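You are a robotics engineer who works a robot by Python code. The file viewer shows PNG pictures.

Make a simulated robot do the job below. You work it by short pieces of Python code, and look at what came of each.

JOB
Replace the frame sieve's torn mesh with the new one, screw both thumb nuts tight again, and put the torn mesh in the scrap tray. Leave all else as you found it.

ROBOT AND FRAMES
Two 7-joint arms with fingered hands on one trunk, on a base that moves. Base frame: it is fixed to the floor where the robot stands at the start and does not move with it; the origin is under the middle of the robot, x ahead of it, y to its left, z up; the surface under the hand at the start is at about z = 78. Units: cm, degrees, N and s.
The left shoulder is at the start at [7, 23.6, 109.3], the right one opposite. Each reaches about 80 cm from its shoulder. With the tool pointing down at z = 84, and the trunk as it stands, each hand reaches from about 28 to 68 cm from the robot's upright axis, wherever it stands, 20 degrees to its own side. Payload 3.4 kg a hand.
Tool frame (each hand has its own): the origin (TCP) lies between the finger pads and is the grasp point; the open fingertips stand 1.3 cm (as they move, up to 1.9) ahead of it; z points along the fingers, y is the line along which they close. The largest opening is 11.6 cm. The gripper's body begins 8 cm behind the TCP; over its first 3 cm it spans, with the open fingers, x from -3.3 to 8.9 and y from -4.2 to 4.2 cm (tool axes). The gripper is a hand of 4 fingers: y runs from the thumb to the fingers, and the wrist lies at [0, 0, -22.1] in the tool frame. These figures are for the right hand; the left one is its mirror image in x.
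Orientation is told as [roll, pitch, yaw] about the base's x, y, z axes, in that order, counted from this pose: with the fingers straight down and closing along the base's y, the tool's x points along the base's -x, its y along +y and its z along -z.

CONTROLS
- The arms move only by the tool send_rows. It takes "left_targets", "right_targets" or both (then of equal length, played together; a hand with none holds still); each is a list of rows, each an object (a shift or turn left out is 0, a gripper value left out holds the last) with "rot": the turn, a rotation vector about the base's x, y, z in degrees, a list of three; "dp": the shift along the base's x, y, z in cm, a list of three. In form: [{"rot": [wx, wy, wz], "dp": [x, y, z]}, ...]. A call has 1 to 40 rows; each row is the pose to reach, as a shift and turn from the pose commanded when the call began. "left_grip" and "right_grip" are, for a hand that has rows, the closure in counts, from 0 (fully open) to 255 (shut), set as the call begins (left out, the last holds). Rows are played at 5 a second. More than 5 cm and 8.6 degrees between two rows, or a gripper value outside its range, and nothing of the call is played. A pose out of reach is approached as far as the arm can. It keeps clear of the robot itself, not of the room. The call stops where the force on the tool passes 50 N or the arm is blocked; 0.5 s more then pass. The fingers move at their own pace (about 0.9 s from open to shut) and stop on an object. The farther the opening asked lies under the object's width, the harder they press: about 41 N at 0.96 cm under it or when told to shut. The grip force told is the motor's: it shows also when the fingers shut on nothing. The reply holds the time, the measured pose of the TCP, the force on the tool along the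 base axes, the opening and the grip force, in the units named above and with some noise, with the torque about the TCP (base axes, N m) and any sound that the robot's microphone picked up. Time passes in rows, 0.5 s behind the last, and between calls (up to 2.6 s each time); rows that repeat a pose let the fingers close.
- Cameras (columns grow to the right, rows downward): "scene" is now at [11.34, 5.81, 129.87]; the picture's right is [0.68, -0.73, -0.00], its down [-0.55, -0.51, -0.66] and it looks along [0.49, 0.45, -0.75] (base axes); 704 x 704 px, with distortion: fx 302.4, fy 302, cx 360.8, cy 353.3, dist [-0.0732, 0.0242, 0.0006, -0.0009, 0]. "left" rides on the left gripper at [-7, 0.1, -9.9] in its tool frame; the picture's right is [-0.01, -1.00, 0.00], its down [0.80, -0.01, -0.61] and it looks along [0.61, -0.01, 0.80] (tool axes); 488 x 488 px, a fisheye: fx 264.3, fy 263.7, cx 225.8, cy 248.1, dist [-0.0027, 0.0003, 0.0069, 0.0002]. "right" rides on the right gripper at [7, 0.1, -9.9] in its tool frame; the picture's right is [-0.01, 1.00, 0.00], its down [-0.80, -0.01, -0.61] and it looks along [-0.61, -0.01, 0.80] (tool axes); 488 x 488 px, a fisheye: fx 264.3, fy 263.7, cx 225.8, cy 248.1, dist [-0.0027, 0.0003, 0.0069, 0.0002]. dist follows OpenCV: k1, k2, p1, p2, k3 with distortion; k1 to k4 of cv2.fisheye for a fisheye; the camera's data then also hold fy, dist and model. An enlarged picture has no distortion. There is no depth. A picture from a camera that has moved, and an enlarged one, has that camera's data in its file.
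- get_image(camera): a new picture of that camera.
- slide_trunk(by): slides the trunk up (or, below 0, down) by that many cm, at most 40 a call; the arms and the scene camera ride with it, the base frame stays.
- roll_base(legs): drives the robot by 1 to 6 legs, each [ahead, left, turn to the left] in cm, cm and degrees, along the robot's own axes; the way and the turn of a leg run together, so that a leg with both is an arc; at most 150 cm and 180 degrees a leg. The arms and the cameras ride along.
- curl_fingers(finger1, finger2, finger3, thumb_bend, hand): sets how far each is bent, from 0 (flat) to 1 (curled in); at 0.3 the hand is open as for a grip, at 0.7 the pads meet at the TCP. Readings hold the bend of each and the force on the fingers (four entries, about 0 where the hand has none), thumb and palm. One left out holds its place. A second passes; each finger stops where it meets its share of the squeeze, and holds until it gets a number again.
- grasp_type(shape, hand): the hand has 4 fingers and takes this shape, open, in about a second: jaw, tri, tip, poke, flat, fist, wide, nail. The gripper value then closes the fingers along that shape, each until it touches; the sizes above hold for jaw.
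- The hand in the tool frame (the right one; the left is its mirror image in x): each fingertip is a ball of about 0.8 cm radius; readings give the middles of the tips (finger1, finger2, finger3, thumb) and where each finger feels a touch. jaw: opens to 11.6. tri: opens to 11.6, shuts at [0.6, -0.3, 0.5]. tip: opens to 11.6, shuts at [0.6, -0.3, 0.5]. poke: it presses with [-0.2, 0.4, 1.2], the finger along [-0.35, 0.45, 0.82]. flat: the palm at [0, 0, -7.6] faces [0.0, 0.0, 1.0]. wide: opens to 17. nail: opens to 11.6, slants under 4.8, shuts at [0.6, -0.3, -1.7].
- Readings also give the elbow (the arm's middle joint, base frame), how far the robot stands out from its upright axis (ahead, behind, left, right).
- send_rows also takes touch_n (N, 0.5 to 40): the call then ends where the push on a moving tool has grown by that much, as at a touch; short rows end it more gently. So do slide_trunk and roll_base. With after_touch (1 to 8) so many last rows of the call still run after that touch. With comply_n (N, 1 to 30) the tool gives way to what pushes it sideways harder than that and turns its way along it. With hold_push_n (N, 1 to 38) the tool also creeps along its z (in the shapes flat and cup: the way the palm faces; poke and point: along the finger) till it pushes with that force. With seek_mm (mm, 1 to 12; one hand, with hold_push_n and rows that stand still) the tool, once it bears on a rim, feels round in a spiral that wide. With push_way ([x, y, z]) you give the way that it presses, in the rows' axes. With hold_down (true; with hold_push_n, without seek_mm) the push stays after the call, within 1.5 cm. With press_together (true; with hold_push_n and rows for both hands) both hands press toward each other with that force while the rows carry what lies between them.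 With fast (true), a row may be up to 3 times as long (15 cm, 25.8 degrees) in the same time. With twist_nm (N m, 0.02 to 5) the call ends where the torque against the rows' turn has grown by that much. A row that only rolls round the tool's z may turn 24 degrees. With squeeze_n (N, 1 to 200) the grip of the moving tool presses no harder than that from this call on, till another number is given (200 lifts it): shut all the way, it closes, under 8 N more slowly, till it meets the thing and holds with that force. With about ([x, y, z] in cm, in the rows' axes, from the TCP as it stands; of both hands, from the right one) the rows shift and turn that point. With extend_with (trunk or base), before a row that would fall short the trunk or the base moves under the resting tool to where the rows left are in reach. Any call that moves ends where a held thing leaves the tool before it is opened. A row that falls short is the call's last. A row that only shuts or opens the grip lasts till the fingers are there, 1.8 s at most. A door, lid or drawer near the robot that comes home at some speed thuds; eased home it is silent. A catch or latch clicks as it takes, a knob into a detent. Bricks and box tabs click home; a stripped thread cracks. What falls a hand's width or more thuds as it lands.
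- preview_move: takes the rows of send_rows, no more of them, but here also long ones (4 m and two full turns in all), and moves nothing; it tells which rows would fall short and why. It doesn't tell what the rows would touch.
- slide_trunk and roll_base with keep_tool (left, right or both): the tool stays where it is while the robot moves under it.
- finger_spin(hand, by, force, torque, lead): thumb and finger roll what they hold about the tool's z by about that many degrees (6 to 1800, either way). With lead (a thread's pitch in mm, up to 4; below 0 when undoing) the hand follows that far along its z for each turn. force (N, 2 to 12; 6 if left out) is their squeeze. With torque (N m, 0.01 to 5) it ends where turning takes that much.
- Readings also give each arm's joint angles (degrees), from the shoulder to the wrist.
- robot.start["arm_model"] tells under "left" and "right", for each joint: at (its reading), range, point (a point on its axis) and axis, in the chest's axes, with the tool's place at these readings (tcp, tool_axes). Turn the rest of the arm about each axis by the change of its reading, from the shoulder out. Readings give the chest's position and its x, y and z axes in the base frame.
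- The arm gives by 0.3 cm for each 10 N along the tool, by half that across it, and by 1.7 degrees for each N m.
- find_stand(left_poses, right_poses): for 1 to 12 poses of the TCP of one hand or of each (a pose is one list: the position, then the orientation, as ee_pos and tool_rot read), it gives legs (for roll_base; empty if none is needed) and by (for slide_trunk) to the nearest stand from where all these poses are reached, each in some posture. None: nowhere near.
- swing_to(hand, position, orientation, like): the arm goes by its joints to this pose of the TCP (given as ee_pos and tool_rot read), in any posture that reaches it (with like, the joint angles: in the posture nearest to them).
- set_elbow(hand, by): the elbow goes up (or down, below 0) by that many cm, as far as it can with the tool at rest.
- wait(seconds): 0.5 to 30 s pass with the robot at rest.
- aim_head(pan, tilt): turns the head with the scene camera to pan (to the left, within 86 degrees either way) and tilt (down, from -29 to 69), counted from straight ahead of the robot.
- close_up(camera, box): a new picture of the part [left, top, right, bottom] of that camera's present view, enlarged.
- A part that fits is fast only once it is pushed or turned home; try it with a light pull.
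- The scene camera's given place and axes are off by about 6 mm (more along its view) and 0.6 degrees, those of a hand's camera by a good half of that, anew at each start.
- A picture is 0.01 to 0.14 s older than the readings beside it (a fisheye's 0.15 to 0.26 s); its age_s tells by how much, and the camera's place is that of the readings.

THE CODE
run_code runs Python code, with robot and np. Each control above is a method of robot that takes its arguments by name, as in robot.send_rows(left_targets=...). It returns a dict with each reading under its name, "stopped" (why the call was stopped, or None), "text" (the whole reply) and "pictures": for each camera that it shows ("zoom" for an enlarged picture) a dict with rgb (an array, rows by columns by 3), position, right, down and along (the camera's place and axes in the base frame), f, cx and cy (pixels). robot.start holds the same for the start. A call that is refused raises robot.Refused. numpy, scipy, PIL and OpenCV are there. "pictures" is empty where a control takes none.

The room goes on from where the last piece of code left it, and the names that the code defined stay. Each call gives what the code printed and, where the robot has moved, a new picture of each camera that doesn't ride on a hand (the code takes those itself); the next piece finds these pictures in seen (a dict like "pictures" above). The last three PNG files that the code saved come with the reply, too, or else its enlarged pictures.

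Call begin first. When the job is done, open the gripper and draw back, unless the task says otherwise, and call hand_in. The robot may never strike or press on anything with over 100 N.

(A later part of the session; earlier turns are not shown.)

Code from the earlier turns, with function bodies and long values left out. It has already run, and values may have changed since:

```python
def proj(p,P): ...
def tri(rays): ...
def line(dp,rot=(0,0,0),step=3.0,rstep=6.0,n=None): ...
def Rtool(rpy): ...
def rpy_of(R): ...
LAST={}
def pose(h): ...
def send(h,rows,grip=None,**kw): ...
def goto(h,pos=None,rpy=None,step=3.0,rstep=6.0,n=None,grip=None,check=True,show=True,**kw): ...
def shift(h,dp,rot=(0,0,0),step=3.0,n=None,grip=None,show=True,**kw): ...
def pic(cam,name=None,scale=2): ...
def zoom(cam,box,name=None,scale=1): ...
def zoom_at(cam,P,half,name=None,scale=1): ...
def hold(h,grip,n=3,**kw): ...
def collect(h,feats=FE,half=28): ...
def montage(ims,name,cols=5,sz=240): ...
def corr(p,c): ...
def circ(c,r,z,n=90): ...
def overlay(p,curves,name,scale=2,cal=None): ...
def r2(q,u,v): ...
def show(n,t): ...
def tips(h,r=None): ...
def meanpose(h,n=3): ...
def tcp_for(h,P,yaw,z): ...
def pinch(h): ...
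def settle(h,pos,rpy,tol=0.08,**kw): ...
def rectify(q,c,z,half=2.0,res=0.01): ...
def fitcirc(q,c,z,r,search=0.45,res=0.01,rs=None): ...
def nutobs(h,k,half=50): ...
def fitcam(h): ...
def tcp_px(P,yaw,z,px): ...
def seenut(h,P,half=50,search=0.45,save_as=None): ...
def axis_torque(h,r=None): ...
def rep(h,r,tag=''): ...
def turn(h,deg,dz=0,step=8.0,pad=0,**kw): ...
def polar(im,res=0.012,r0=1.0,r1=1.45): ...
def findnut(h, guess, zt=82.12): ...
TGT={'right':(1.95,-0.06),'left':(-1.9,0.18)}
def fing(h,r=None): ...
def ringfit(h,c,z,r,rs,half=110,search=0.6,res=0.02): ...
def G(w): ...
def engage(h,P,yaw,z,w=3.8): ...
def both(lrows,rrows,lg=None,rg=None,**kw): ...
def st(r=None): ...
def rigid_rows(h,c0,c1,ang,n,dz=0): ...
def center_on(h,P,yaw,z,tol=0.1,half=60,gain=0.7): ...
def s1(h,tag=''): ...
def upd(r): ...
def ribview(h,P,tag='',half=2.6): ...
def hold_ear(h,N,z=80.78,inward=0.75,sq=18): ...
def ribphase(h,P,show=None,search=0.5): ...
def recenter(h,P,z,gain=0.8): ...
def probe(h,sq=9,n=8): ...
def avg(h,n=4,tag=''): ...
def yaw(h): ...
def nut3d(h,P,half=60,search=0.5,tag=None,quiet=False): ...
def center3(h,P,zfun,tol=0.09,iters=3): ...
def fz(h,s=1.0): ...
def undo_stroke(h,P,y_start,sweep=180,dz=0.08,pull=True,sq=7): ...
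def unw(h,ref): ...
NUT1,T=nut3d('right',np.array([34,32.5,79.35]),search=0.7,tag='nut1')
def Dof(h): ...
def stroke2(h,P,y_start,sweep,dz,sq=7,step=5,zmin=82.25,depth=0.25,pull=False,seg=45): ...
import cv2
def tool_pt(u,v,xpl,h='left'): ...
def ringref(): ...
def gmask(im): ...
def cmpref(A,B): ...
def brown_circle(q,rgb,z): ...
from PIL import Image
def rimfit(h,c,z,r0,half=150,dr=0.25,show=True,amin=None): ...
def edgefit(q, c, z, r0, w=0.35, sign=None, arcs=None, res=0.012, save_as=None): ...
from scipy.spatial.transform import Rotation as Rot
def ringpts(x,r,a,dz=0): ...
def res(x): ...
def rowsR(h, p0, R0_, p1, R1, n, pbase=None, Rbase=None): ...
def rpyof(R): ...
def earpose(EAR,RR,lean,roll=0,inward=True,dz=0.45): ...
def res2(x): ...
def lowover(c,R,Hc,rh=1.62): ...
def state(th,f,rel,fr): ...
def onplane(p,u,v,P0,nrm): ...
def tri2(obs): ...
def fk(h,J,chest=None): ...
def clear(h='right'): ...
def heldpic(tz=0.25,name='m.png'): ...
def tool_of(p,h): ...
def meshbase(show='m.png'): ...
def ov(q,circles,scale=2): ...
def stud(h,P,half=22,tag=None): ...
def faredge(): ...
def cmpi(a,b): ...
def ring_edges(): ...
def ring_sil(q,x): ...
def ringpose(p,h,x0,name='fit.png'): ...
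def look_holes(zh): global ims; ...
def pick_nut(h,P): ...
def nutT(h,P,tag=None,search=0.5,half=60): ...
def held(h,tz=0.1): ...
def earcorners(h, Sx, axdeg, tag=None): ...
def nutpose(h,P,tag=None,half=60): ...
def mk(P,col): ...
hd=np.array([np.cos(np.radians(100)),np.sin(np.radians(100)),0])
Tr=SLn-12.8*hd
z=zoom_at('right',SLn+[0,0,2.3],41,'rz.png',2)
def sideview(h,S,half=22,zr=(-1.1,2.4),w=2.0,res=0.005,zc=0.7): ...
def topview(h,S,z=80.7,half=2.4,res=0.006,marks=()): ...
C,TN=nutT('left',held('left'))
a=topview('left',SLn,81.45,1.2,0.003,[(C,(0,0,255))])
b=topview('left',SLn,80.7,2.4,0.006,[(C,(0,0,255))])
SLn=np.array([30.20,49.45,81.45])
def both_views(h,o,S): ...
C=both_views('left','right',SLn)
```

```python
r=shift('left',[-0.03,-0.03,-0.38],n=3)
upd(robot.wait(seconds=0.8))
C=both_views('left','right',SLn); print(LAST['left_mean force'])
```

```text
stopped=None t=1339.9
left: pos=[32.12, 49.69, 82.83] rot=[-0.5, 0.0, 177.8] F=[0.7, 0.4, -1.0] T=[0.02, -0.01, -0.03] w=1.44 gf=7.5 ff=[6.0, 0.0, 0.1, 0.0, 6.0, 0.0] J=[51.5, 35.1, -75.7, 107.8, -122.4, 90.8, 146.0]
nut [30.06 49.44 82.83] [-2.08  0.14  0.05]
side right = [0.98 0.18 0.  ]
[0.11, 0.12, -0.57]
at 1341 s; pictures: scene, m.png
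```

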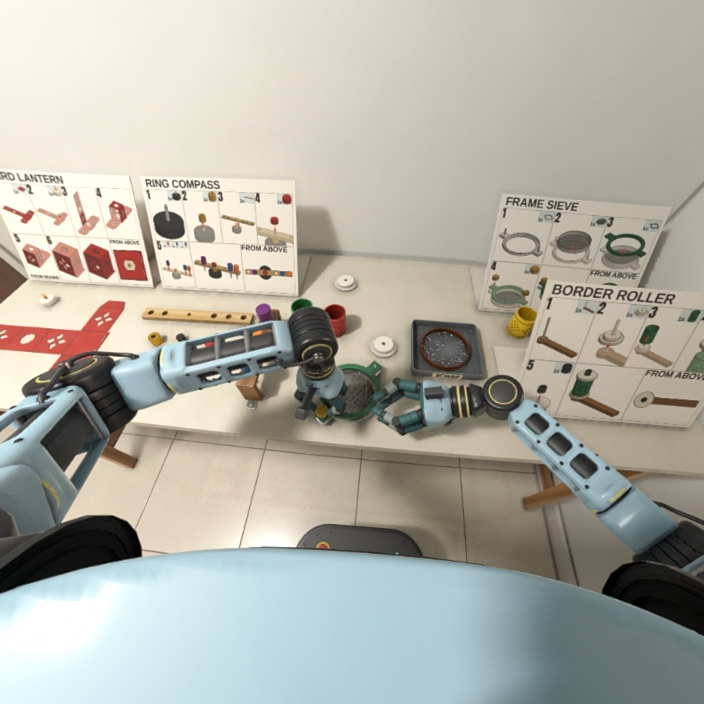

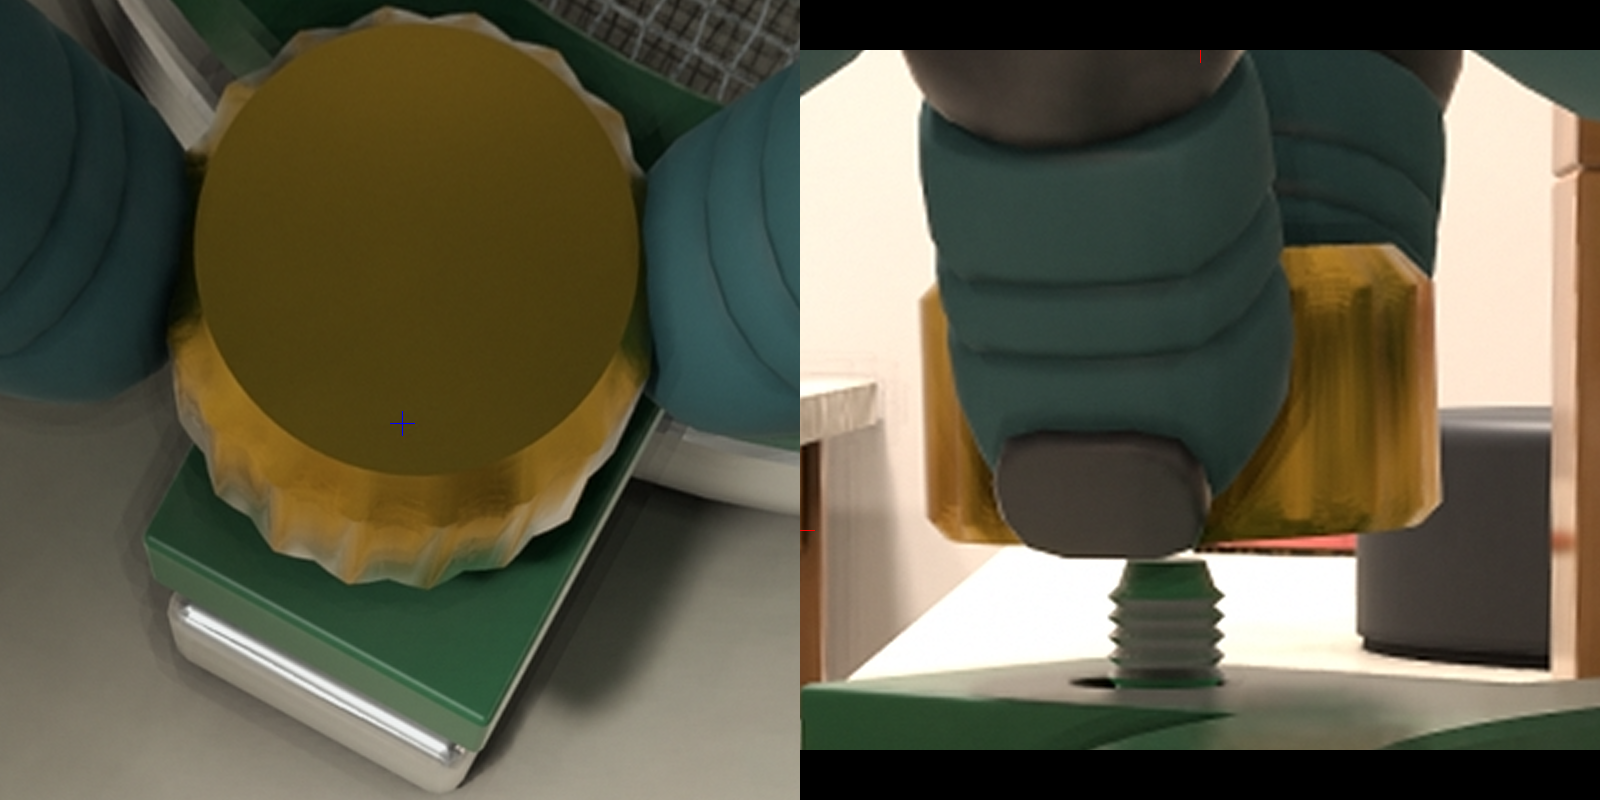

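```python
pp,R=pose('left'); ab=(R@np.array([-2.08,0.14,1.45])).tolist()
r=send('left',line([-0.08,-0.05,0],[0,1.7,0],n=3),about=ab)
upd(robot.wait(seconds=0.8))
C=both_views('left','right',SLn); print(LAST['left_mean force'],LAST['left_tool_rot'])
```

```text
nut [30.1  49.4  82.67] [-2.07  0.14  0.09]
side right = [0.98 0.18 0.  ]
[0.08, -0.05, -0.78] [0.0, -1.6, 177.7]
at 1342 s; pictures: scene, m.png
```

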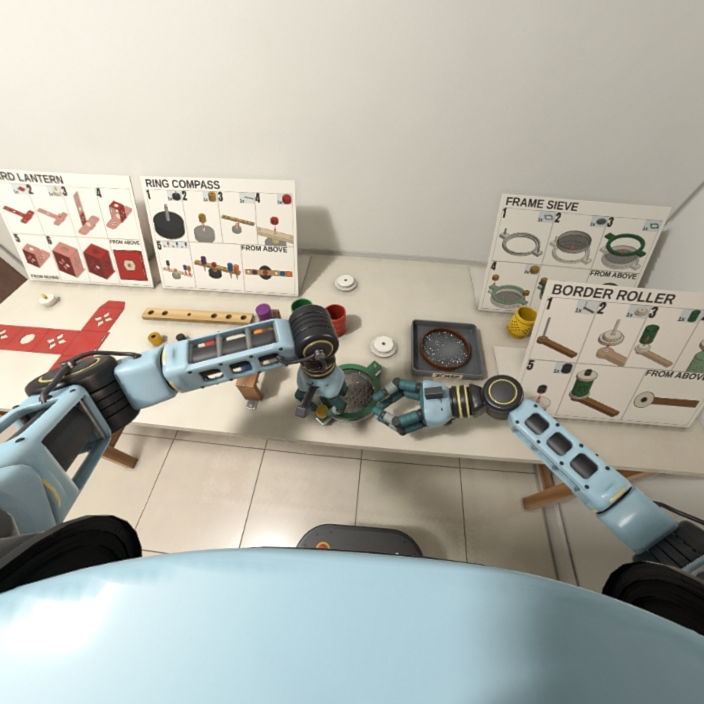

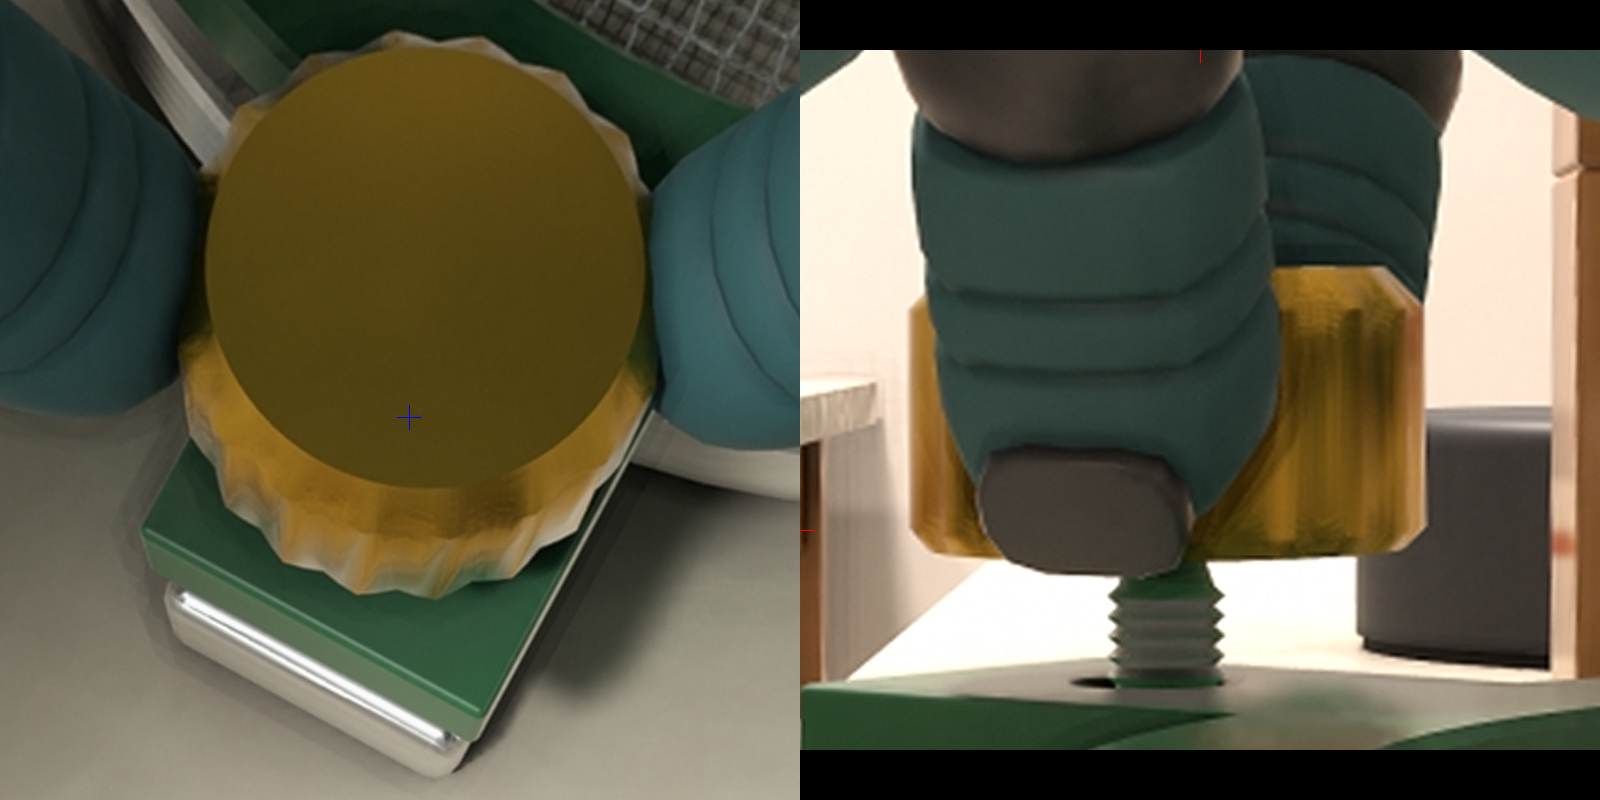

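```python
seq=[]
for k in range(4):
    r=shift('left',[0,0.01 if k<2 else 0,-0.08],n=2,show=False); f=fz('left',0.8)
    C,TN=nutT('left',held('left'))
    print(k,'z',LAST['left_ee_pos'],'F',LAST['left_mean force'],'gf',LAST['left_finger_force'],'nut',C.round(2),'tool',TN.round(2))
    seq.append(sideview('right',SLn)[0])
    if f>0.7 or abs(TN[0]+2.08)>0.08: break
montage(seq,'m.png',2,700)
```

```text
0 z [32.22, 49.46, 82.66] F [0.2, -0.22, -0.64] gf 7.2 nut [30.1  49.45 82.76] tool [-2.06  0.14  0.1 ]
1 z [32.21, 49.54, 82.7] F [0.07, 0.13, -0.65] gf 6.6 nut [30.16 49.39 82.61] tool [-2.07  0.14  0.09]
2 z [32.09, 49.47, 82.63] F [-0.46, 0.01, -0.48] gf 6.6 nut [29.99 49.42 82.6 ] tool [-2.06  0.14  0.1 ]
3 z [32.15, 49.53, 82.55] F [-0.2, 0.48, -0.55] gf 7.0 nut [30.06 49.41 82.46] tool [-2.06  0.12  0.09]
at 1348 s; pictures: scene, m.png
```

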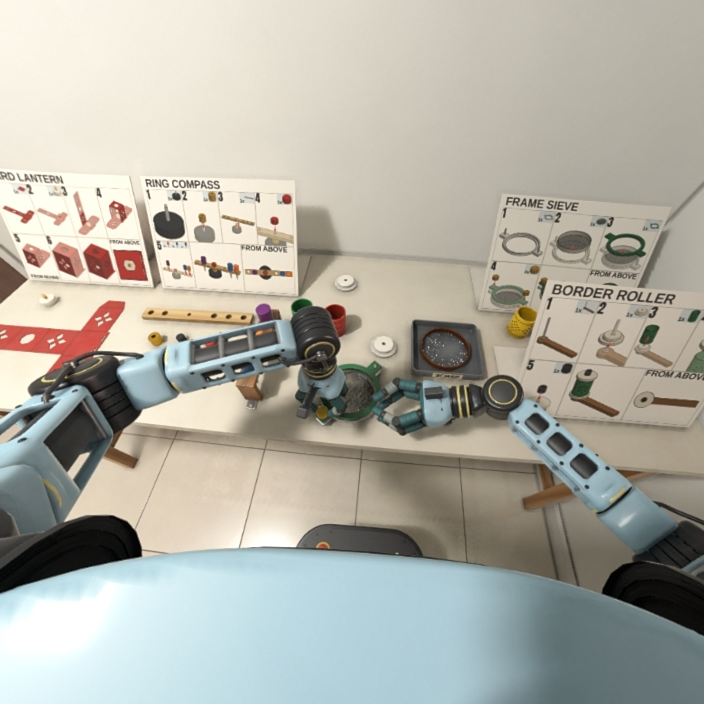

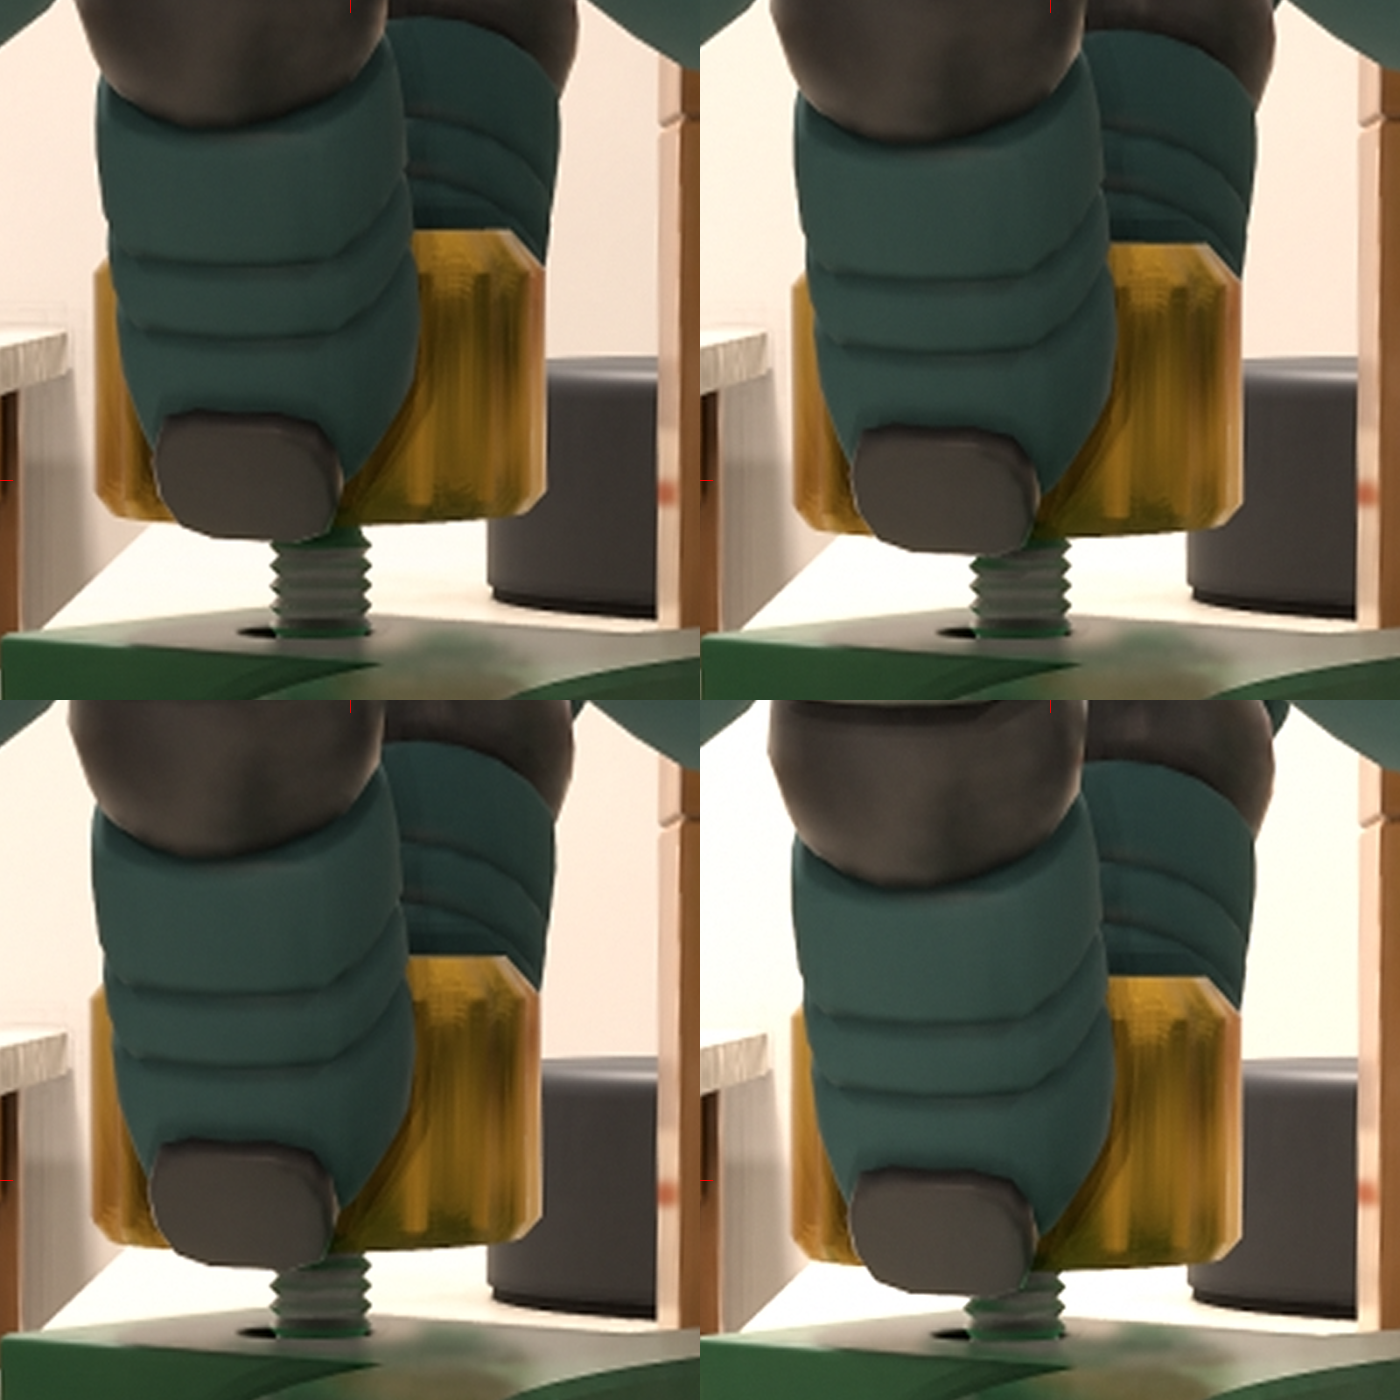

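```python
seq=[]
for k in range(4):
    r=shift('left',[0.01,0,-0.07],n=2,show=False); f=fz('left',0.8)
    C,TN=nutT('left',held('left'))
    print(k,'z',LAST['left_ee_pos'],'F',LAST['left_mean force'],'gf',LAST['left_finger_force'],'nut',C.round(2),'tool',TN.round(2),[l for l in r['text'].split('\n') if 'sound' in l])
    seq.append(sideview('right',SLn)[0])
    if f>0.7 or abs(TN[0]+2.08)>0.08: break
montage(seq,'m.png',2,700)
```

```text
0 z [32.15, 49.53, 82.55] F [0.36, 0.45, 0.5] gf 7.3 nut [30.07 49.41 82.45] tool [-2.05  0.13  0.09] []
1 z [32.15, 49.52, 82.53] F [0.12, 1.11, 1.16] gf 6.8 nut [30.06 49.41 82.46] tool [-2.05  0.12  0.08] []
at 1350 s; pictures: scene, m.png
```

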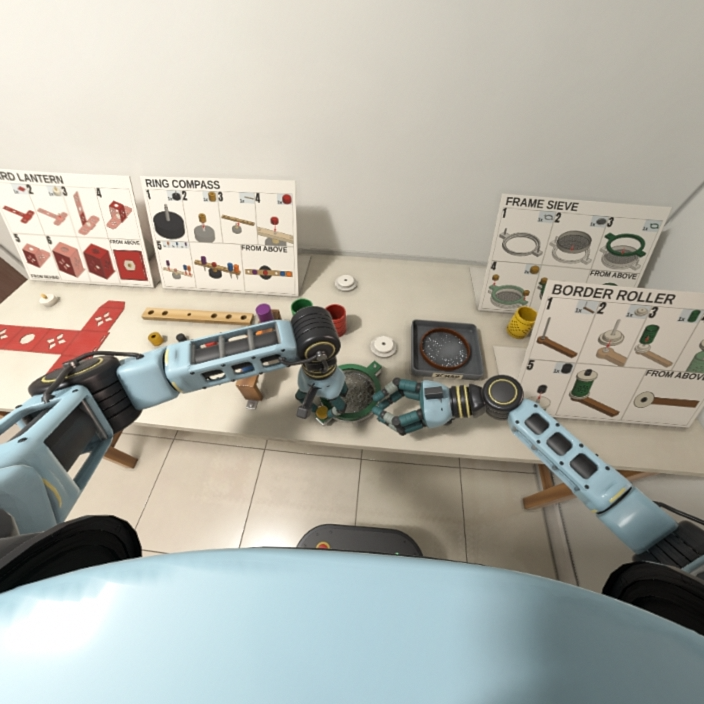

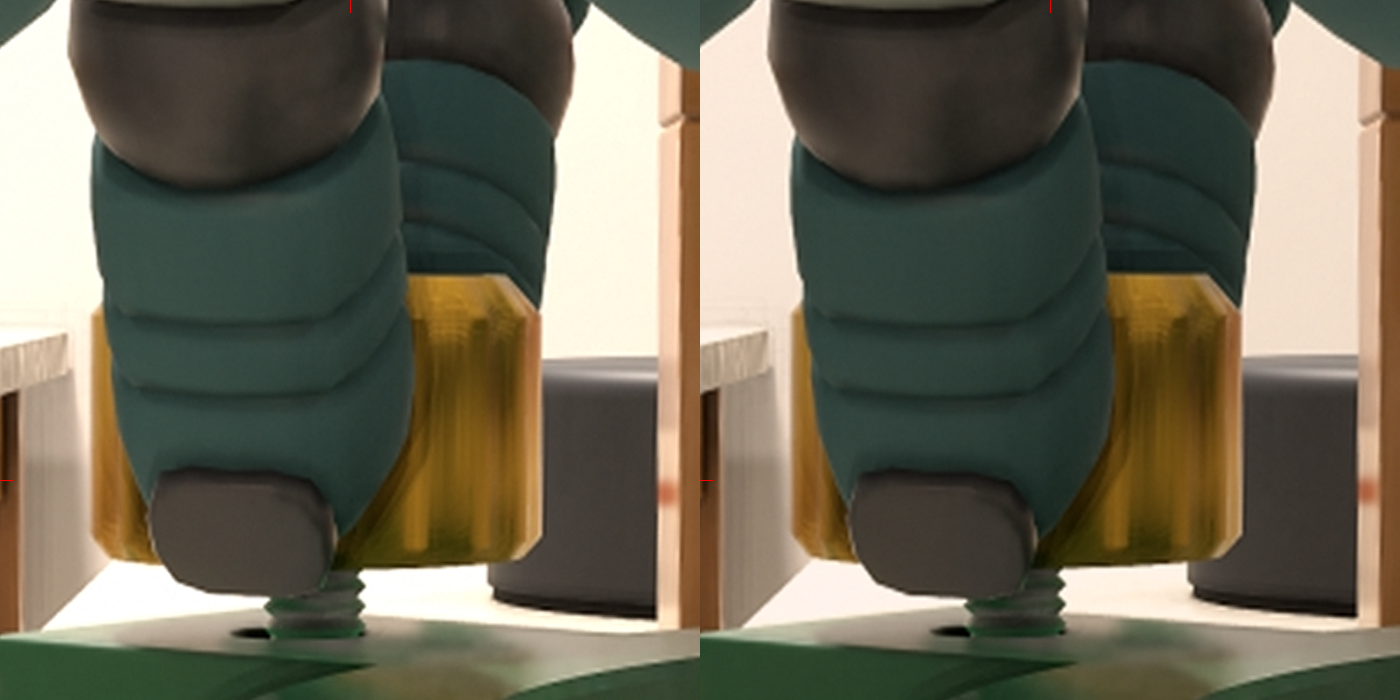

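```python
def turn2(h,T,deg,dz=0,step=6.0,**kw):
    n=int(np.ceil(abs(deg)/step)); R=pose(h)[1]
    return send(h,line([0,0,dz],[0,0,deg],n=n),about=(R@np.array([T[0],T[1],0.7])).tolist(),**kw)
def gapof(im):
    # height of the nut's top over the ring in a side view (cm), from the brass colour
    f=im.astype(float); m=((f[...,0]-f[...,2])>45)&(f[...,0]>1.15*f[...,1])&(f[...,1]>1.6*f[...,2]); m=m[:,60:720]
    rows=np.where(m.sum(1)>25)[0]; return (rows.min(),rows.max()) if len(rows) else None
seq=[seq[-1]]
for k in range(3):
    r=turn2('left',TN,-100,dz=-0.04,touch_n=5); upd(robot.wait(seconds=0.5))
    C,TN=nutT('left',held('left'))
    print(k,r['stopped'],'yaw',yaw('left'),'z',LAST['left_ee_pos'][2],'F',LAST['left_mean force'],'Tz %.3f'%axis_torque('left'),'gf',LAST['left_finger_force'],'nut',C.round(2),'tool',TN.round(2),[l for l in r['text'].split('\n') if 'sound' in l])
    seq.append(sideview('right',SLn)[0]); print(gapof(seq[-1]))
    if r['stopped'] or abs(TN[0]+2.0)>0.3: break
montage(seq,'m.png',2,700)
```

```text
0 None yaw 77.7 z 82.31 F [-0.07, 0.67, 1.5] Tz -0.014 gf 7.1 nut [30.12 49.39 82.52] tool [-2.12  0.15  0.04] []
(np.int64(283), np.int64(575))
1 None yaw -21.9 z 82.27 F [-0.83, 0.95, 0.12] Tz 0.039 gf 2.6 nut [29.51 49.24 81.19] tool [-1.88 -0.31  1.19] []
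(np.int64(284), np.int64(583))
2 stopped in row 6 (left hand): the held thing left the tool; the commanded pose is now the measured one yaw -47.4 z 82.36 F [-0.06, 0.62, 0.05] Tz -0.007 gf 3.2 nut [29.18 49.91 81.73] tool [-0.97 -0.13  0.59] []
(np.int64(285), np.int64(598))
at 1362 s; pictures: scene, m.png
```

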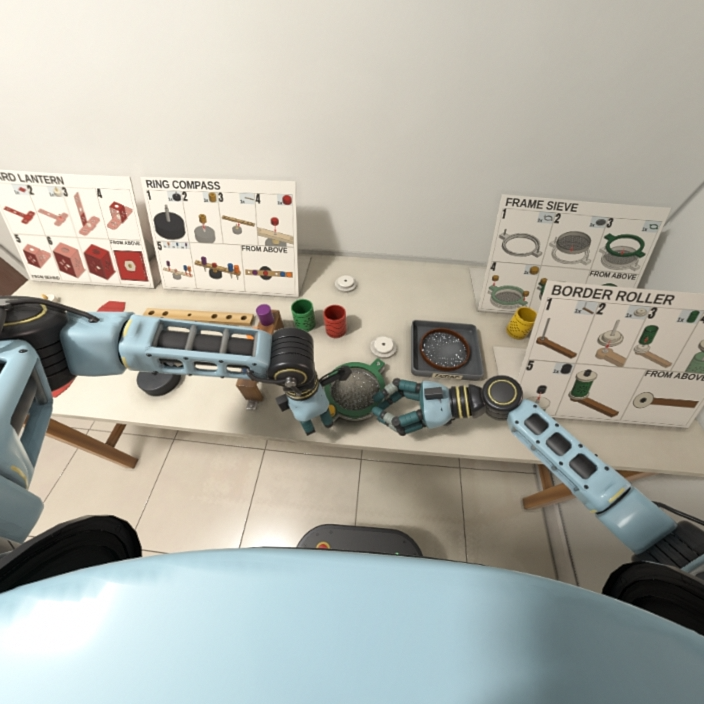

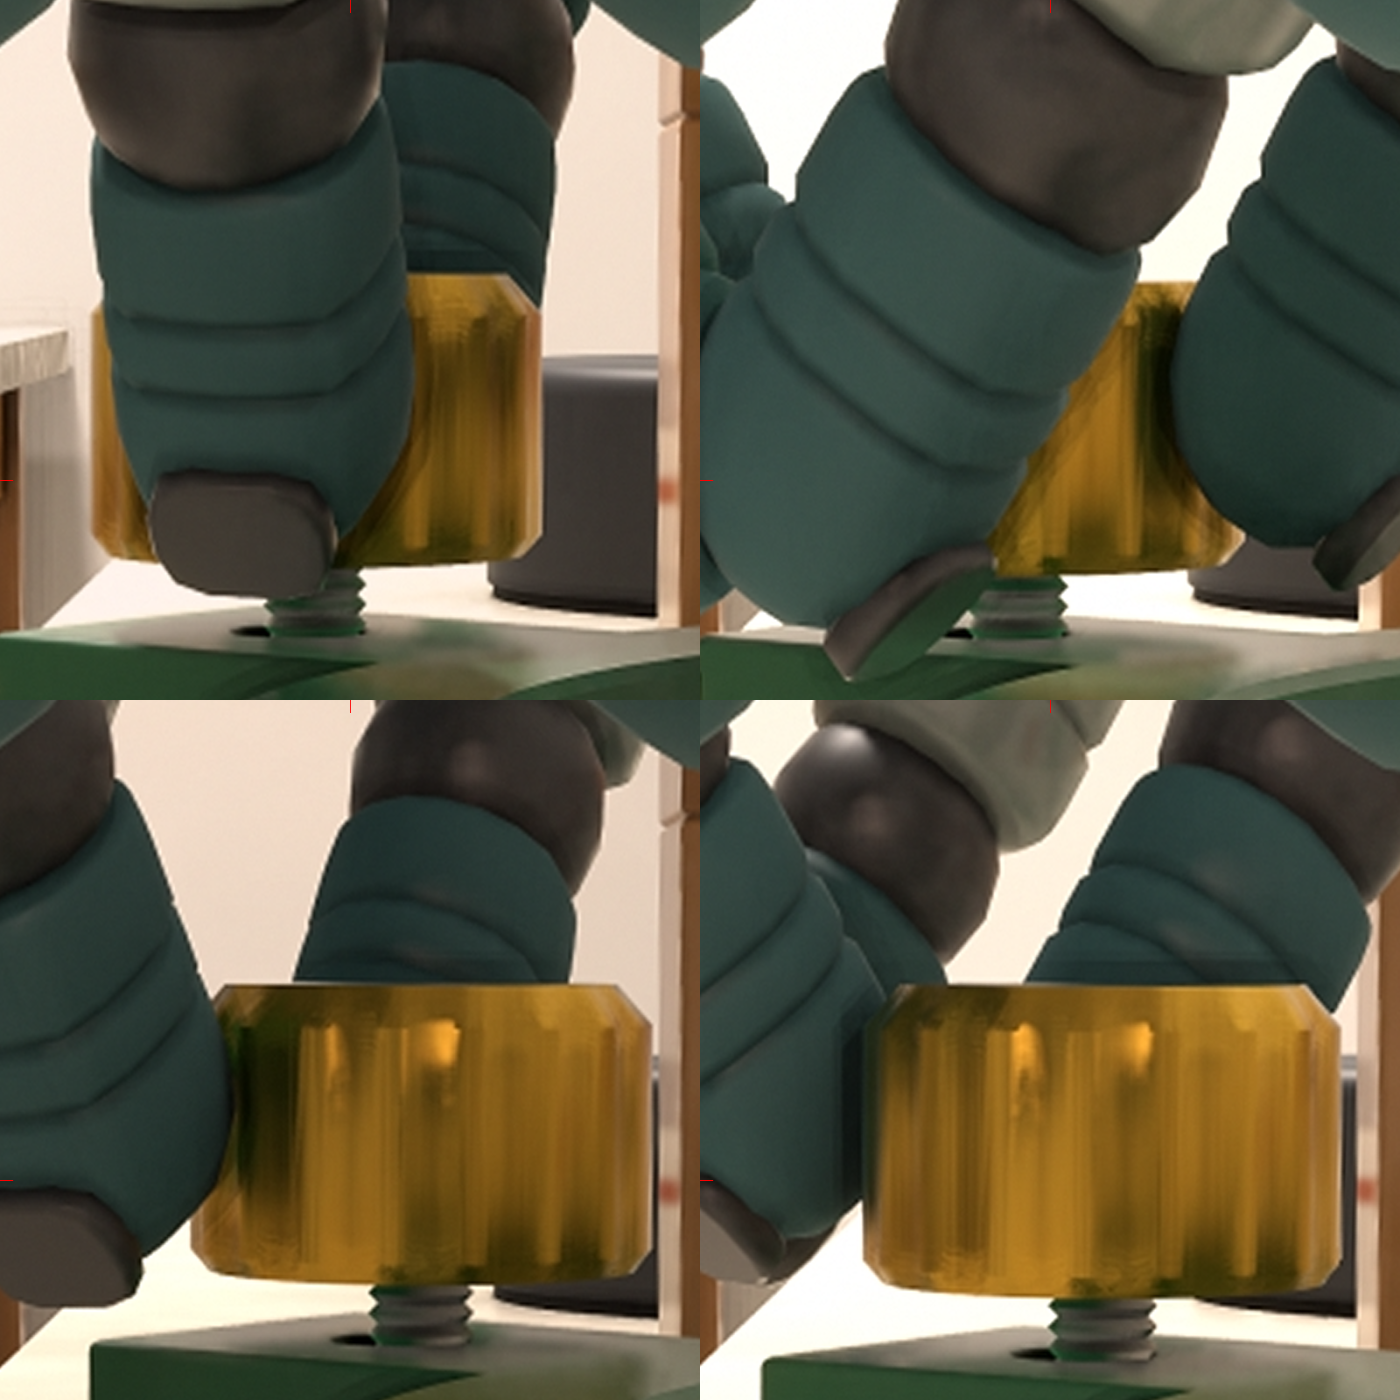

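```python
p=pic('left','l0.png'); fing('left'); print(LAST.get('left_touch'))
s=zoom_at('scene',np.array([34,48.5,81]),45,'sz.png')
```

```text
None tip w 0.77 gf 3.2 bend [0.68, 0.71, 0.7, 0.65] [[-1.87, 1.24, 0.43], [1.9, 0.51, 0.54], [1.88, -0.79, 0.58], [-1.78, -1.29, 0.42]] [0.4, 0.0, 0.0, 0.0, 0.3, 0.0]
[[-2.4, 0.68, 0.41], None, None, [-2.38, -0.81, 0.39]]
at 1362 s; pictures: l0.png, sz.png
```

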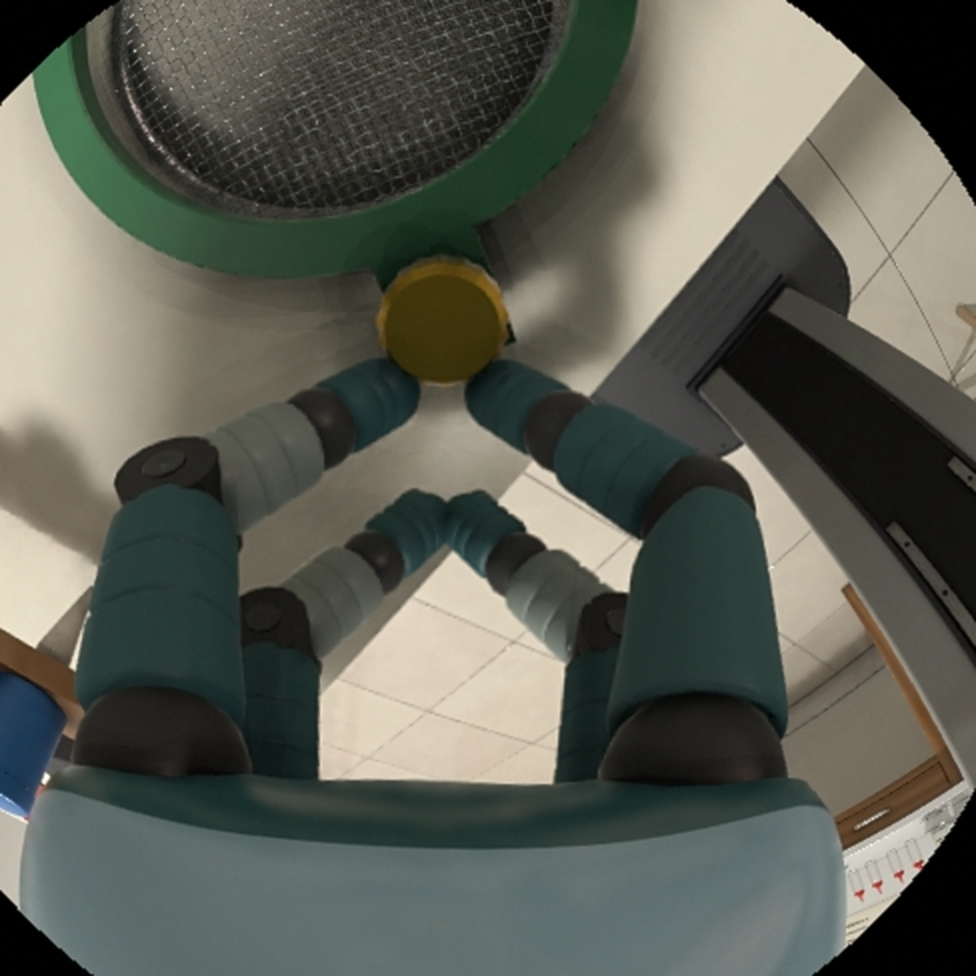

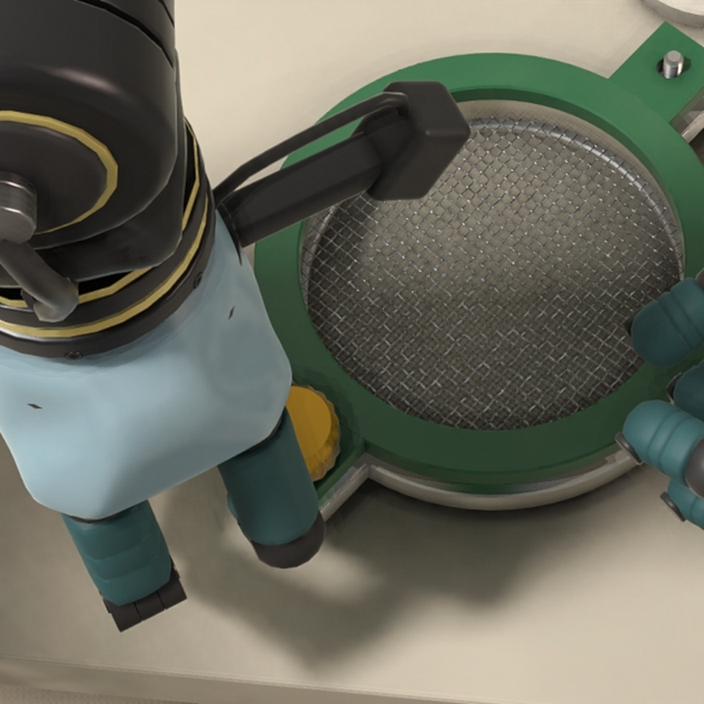

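```python
def findN(h,P,tag=None):
    # coarse find by colour, then the fine fit
    z=zoom_at(h,P,75); q=corr(z,h); im=rectify(q,P,P[2],3.0,0.02).astype(float)
    m=((im[...,0]-im[...,2])>28)&(im[...,1]>1.55*im[...,2])&(im[...,0]>1.08*im[...,1])
    k=np.zeros((121,121),np.float32); cv2.circle(k,(60,60),54,1,-1); s=cv2.filter2D(m.astype(np.float32),-1,k,borderType=cv2.BORDER_CONSTANT)
    ii,jj=np.where(s>0.985*s.max()); Q=np.array([P[0]-(ii.mean()-149.5)*0.02,P[1]-(jj.mean()-149.5)*0.02,P[2]])
    return nutT(h,Q,tag=tag,search=0.6)
def centre4(h,P,zt,tol=0.07,iters=4,quiet=False):
    for k in range(iters):
        upd(robot.wait(seconds=0.5))
        C,T=findN(h,P); P=np.array([C[0],C[1],P[2]])
        e=np.array([T[0]-TGT[h][0],T[1]-TGT[h][1],0]); dp=pose(h)[1]@e; dp[2]=zt-pose(h)[0][2]
        if np.hypot(*e[:2])<tol and abs(dp[2])<0.12: break
        if k<iters-1: shift(h,dp*(0.95 if np.hypot(*e[:2])>0.3 else 0.75),step=0.4,show=False,touch_n=8)
    if not quiet: print(f'   centred {C.round(2)} tool {T.round(2)} z {pose(h)[0][2]:.2f} iters {k}')
    return P,T
def unwrap(y,ref): return (y-ref+180)%360-180+ref
def tstroke(h,P,y_start,sweep,zt,sq=7,seg=2,step=5,back=True,**kw):
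    y=unwrap(yaw(h),y_start-sweep/2)
    if abs(y_start-y)>3: turn2(h,TGT[h],y_start-y,step=8.5)
    P,T=centre4(h,P,zt)
    hold(h,255,7,squeeze_n=sq)
    C,T=nutT(h,P,search=0.6); state='ok'
    for i in range(seg):
        r=turn2(h,T,-sweep/seg,dz=-0.1*sweep/seg/360,step=step,touch_n=7,**kw)
        C,T=findN(h,P); R=pose(h)[1]; P=np.array([C[0],C[1],P[2]])
        print(f"     yaw {yaw(h)} D {Dof(h):.2f} gf {LAST[h+'_finger_force']} Ftool {(R.T@LAST[h+'_ft_force']).round(1)} Tz {axis_torque(h):.2f} nut {C.round(2)} tool {T.round(2)}",[l for l in r['text'].split('\n') if 'sound' in l] or '')
        if r['stopped']: print('STOP',r['stopped']); state='stop'; break
        if abs(T[0]-TGT[h][0])>0.33: state='drift'; break
    hold(h,G(3.6),3)
    return P,state
r=hold('left',G(3.6),3)
pp,R=pose('left'); ims=[]
P=pp+R@np.array([-3.3,0,0]); P[2]=82.42
P,T=centre4('left',P,82.3)
# make the hand upright again
r=goto('left',None,[0,0,yaw('left')],n=1,show=False)
P,st=tstroke('left',P,60,110,82.3); print(st)
Sg=np.array([P[0],P[1],81.45]); im=sideview('right',Sg)[0]; montage([im],'m.png',1,700)
```

```text
centred [30.84 48.26 82.44] tool [-1.85  0.11 -0.05] z 82.32 iters 2
   centred [30.69 48.32 82.35] tool [-1.84  0.09 -0.09] z 82.34 iters 1
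     yaw 5.1 D 1.84 gf 6.8 Ftool [-1.1  0.8  0.1] Tz 0.03 nut [30.69 48.31 82.39] tool [-1.85  0.21 -0.11] 
     yaw -49.7 D 1.82 gf 7.4 Ftool [-0.9 -1.2  0.5] Tz 0.02 nut [30.7  48.34 82.33] tool [-1.87  0.17 -0.08] 
ok
at 1381 s; pictures: scene, m.png
```

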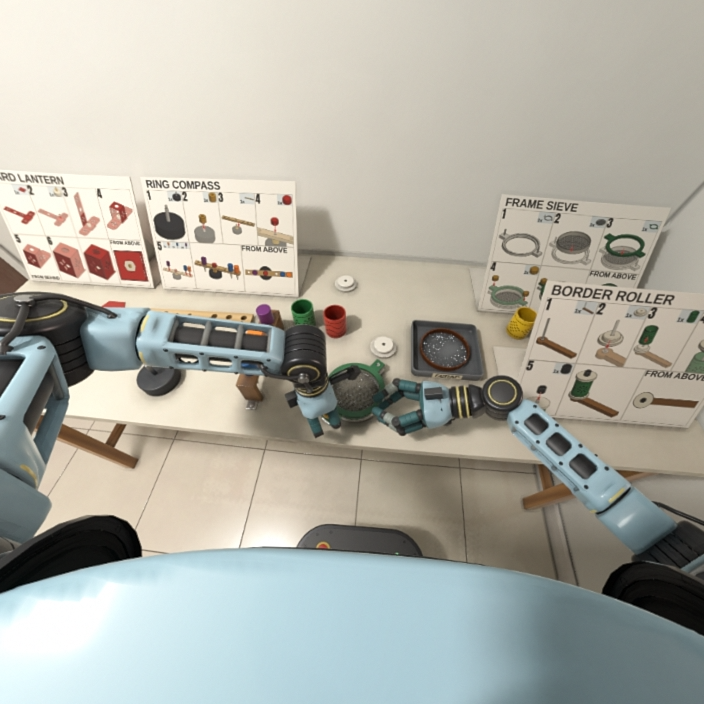

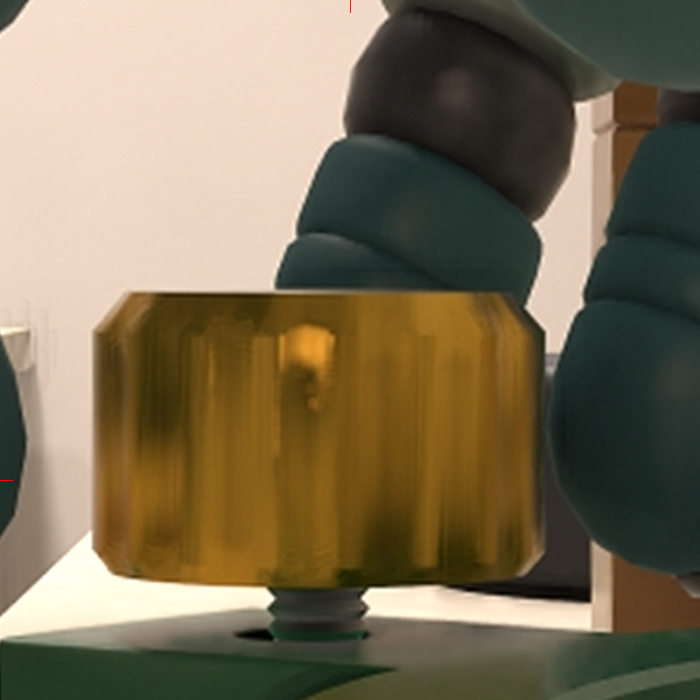

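```python
PL=P.copy()
for k in range(5):
    PL,st=tstroke('left',PL,75,135,82.3,seg=3)
    im=sideview('right',np.array([PL[0],PL[1],81.45]))[0]; print(k,st,gapof(im))
    if st!='ok': break
montage([im],'m.png',1,700)
```

```text
centred [30.6  48.34 82.41] tool [-1.89  0.07 -0.05] z 82.37 iters 3
     yaw 29.8 D 1.81 gf 6.7 Ftool [-0.3  0.7 -0.9] Tz 0.02 nut [30.47 48.37 82.22] tool [-1.9   0.15 -0.15] 
     yaw -14.9 D 1.80 gf 6.8 Ftool [ 0.2  0.1 -0. ] Tz 0.05 nut [30.48 48.42 82.38] tool [-1.9   0.16 -0.09] 
     yaw -60.1 D 1.80 gf 7.7 Ftool [ 0.1 -0.4  0.9] Tz 0.03 nut [30.55 48.46 82.35] tool [-1.9   0.16 -0.09] 
0 ok (np.int64(301), np.int64(594))
   centred [30.19 48.52 82.32] tool [-1.88  0.1  -0.06] z 82.21 iters 1
     yaw 30.1 D 1.89 gf 6.5 Ftool [-1.3  0.3 -1.2] Tz 0.08 nut [30.34 48.34 82.46] tool [-1.92  0.09 -0.14] 
     yaw -15.0 D 1.80 gf 7.1 Ftool [-0.9  1.3 -0.2] Tz 0.01 nut [30.18 48.3  82.43] tool [-1.9   0.08 -0.12] 
     yaw -60.1 D 1.80 gf 7.1 Ftool [ 0.4 -0.   0.3] Tz 0.04 nut [30.28 48.41 82.26] tool [-1.92  0.08 -0.08] 
1 ok (np.int64(308), np.int64(599))
   centred [30.11 48.45 82.21] tool [-1.89  0.09 -0.02] z 82.28 iters 0
     yaw 30.0 D 1.85 gf 7.1 Ftool [ 0.8 -0.1  0.1] Tz -0.01 nut [30.36 48.47 82.3 ] tool [-1.9   0.02 -0.1 ] 
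     yaw -14.7 D 1.85 gf 7.2 Ftool [-0.1  1.3 -1.9] Tz 0.01 nut [30.29 48.48 82.24] tool [-1.89  0.   -0.1 ] 
     yaw -59.7 D 1.85 gf 6.8 Ftool [-0.7  1.7 -1.5] Tz -0.01 nut [30.23 48.52 82.21] tool [-1.93  0.02 -0.14] 
2 ok (np.int64(314), np.int64(608))
   centred [30.1 48.5 82.3] tool [-1.83  0.01  0.07] z 82.21 iters 2
     yaw 29.9 D 1.84 gf 7.0 Ftool [0.2 0.4 0. ] Tz 0.01 nut [30.27 48.4  82.34] tool [-1.83  0.03  0.07] 
     yaw -15.0 D 1.79 gf 6.6 Ftool [-0.4 -0.9 -0. ] Tz 0.04 nut [30.03 48.36 82.22] tool [-1.81  0.01  0.09] 
     yaw -60.1 D 1.79 gf 6.9 Ftool [-0.3  0.7 -0.8] Tz 0.04 nut [30.11 48.48 82.25] tool [-1.84 -0.02  0.09] 
3 ok (np.int64(322), np.int64(623))
   centred [30.01 48.41 82.2 ] tool [-1.9   0.11  0.05] z 82.25 iters 1
     yaw 29.7 D 1.85 gf 7.2 Ftool [-0.1  0.6  1. ] Tz 0.05 nut [29.87 48.36 82.17] tool [-1.92  0.15  0.05] 
     yaw -15.2 D 1.84 gf 7.7 Ftool [ 0.7 -0.3 -1.2] Tz 0.04 nut [29.85 48.36 82.23] tool [-1.92  0.1   0.01] 
     yaw -59.9 D 1.82 gf 6.9 Ftool [-0.2 -0.2  0.2] Tz 0.02 nut [30.03 48.49 82.29] tool [-1.95  0.11 -0.02] 
4 ok (np.int64(329), np.int64(625))
at 1465 s; pictures: scene, m.png
```

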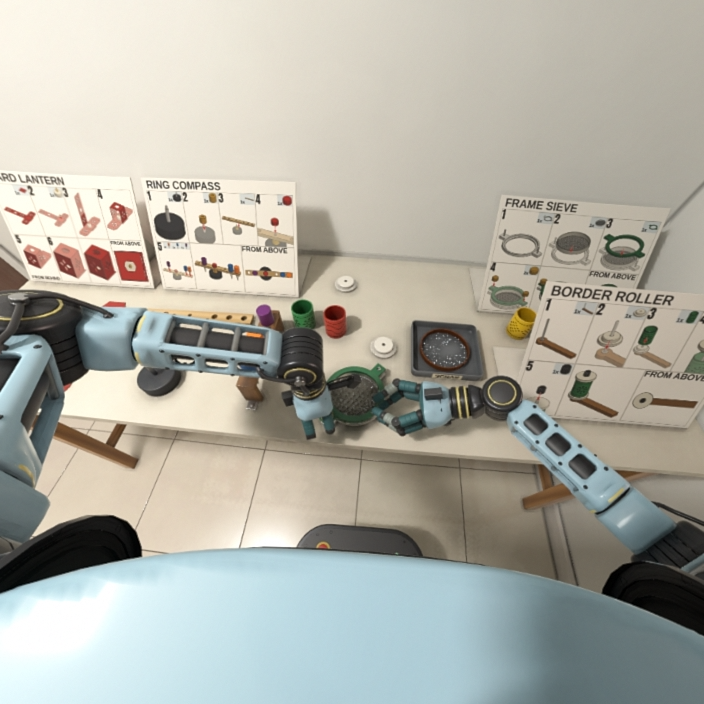

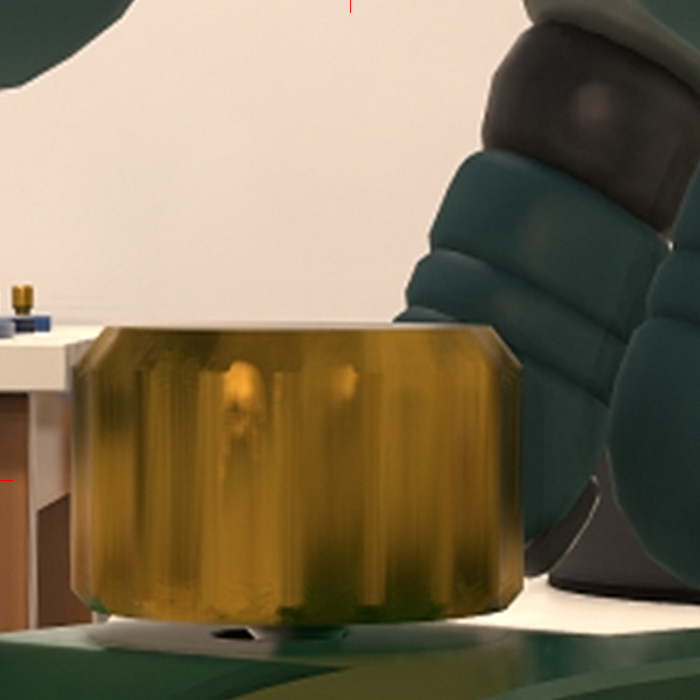

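```python
r=shift('left',[0,0,8],n=4)
r=goto('left',[28,58,96],[0,0,-40],step=2.5)
r=shift('right',[0.5,-3,7],n=4)
r=goto('right',tcp_for('right',NUT1,60,90),[0,0,60],step=2.5,rstep=7,grip=G(3.6))
print(LAST['right_joint angles'],LAST['right_elbow'])
upd(robot.wait(seconds=0.5))
p=pic('right'); xr,Rr_=ringpose(p,'right',np.r_[37.6,45.2,80.7,Rot.from_euler('z',157,degrees=True).as_rotvec()])
print('right hole',(xr[:3]-8.27*Rr_[:,0]).round(2),'left',(xr[:3]+8.27*Rr_[:,0]).round(2))
```

```text
stopped=None t=1466.1
left: pos=[28.89, 50.22, 89.99] rot=[-0.1, -0.4, -59.9] F=[0.3, -0.1, 0.1] T=[0.02, 0.01, -0.01] w=3.64 gf=0.1 ff=[0.0, 0.0, 0.0, 0.0, 0.1, 0.0] J=[85.9, 42.3, -102.7, 121.8, -101.0, 78.2, -79.1]
stopped=None t=1467.4
left: pos=[28.02, 57.88, 96.11] rot=[0.4, 0.2, -40.1] F=[0.1, 0.3, -0.7] T=[-0.03, 0.02, 0.02] w=3.64 gf=0.1 ff=[0.1, 0.1, 0.1, 0.0, 0.0, 0.1] J=[92.0, 59.6, -97.6, 128.4, -93.3, 84.9, -71.3]
stopped=None t=1468.7
right: pos=[32.94, 34.74, 92.9] rot=[-0.1, -70.1, 100.0] F=[-0.4, 0.2, 0.2] T=[-0.04, 0.03, 0.01] w=1.1 gf=0.2 ff=[0.0, 0.0, 0.1, 0.0, 0.0, 0.0] J=[8.6, 47.5, -31.8, 112.4, 109.0, -55.2, -164.2]
stopped=None t=1472.2
right: pos=[34.74, 33.88, 89.9] rot=[0.2, 0.0, 60.3] F=[0.1, -0.7, 0.4] T=[-0.04, 0.01, -0.01] w=3.65 gf=0.1 ff=[0.0, 0.0, 0.0, 0.0, 0.0, 0.0] J=[50.8, 26.6, -64.8, 110.1, 58.4, -105.2, -68.8]
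[50.8, 26.6, -64.8, 110.1, 58.4, -105.2, -68.8] [27.61, 4.92, 105.63]
ring [38.4  46.55 78.07] rpy [-15.5   1.3 161. ] normal [-0.107 -0.246  0.963] n 144 err 0.53
right hole [46.22 43.85 78.25] left [30.59 49.25 77.89]
at 1473 s; pictures: scene, fit.png
```

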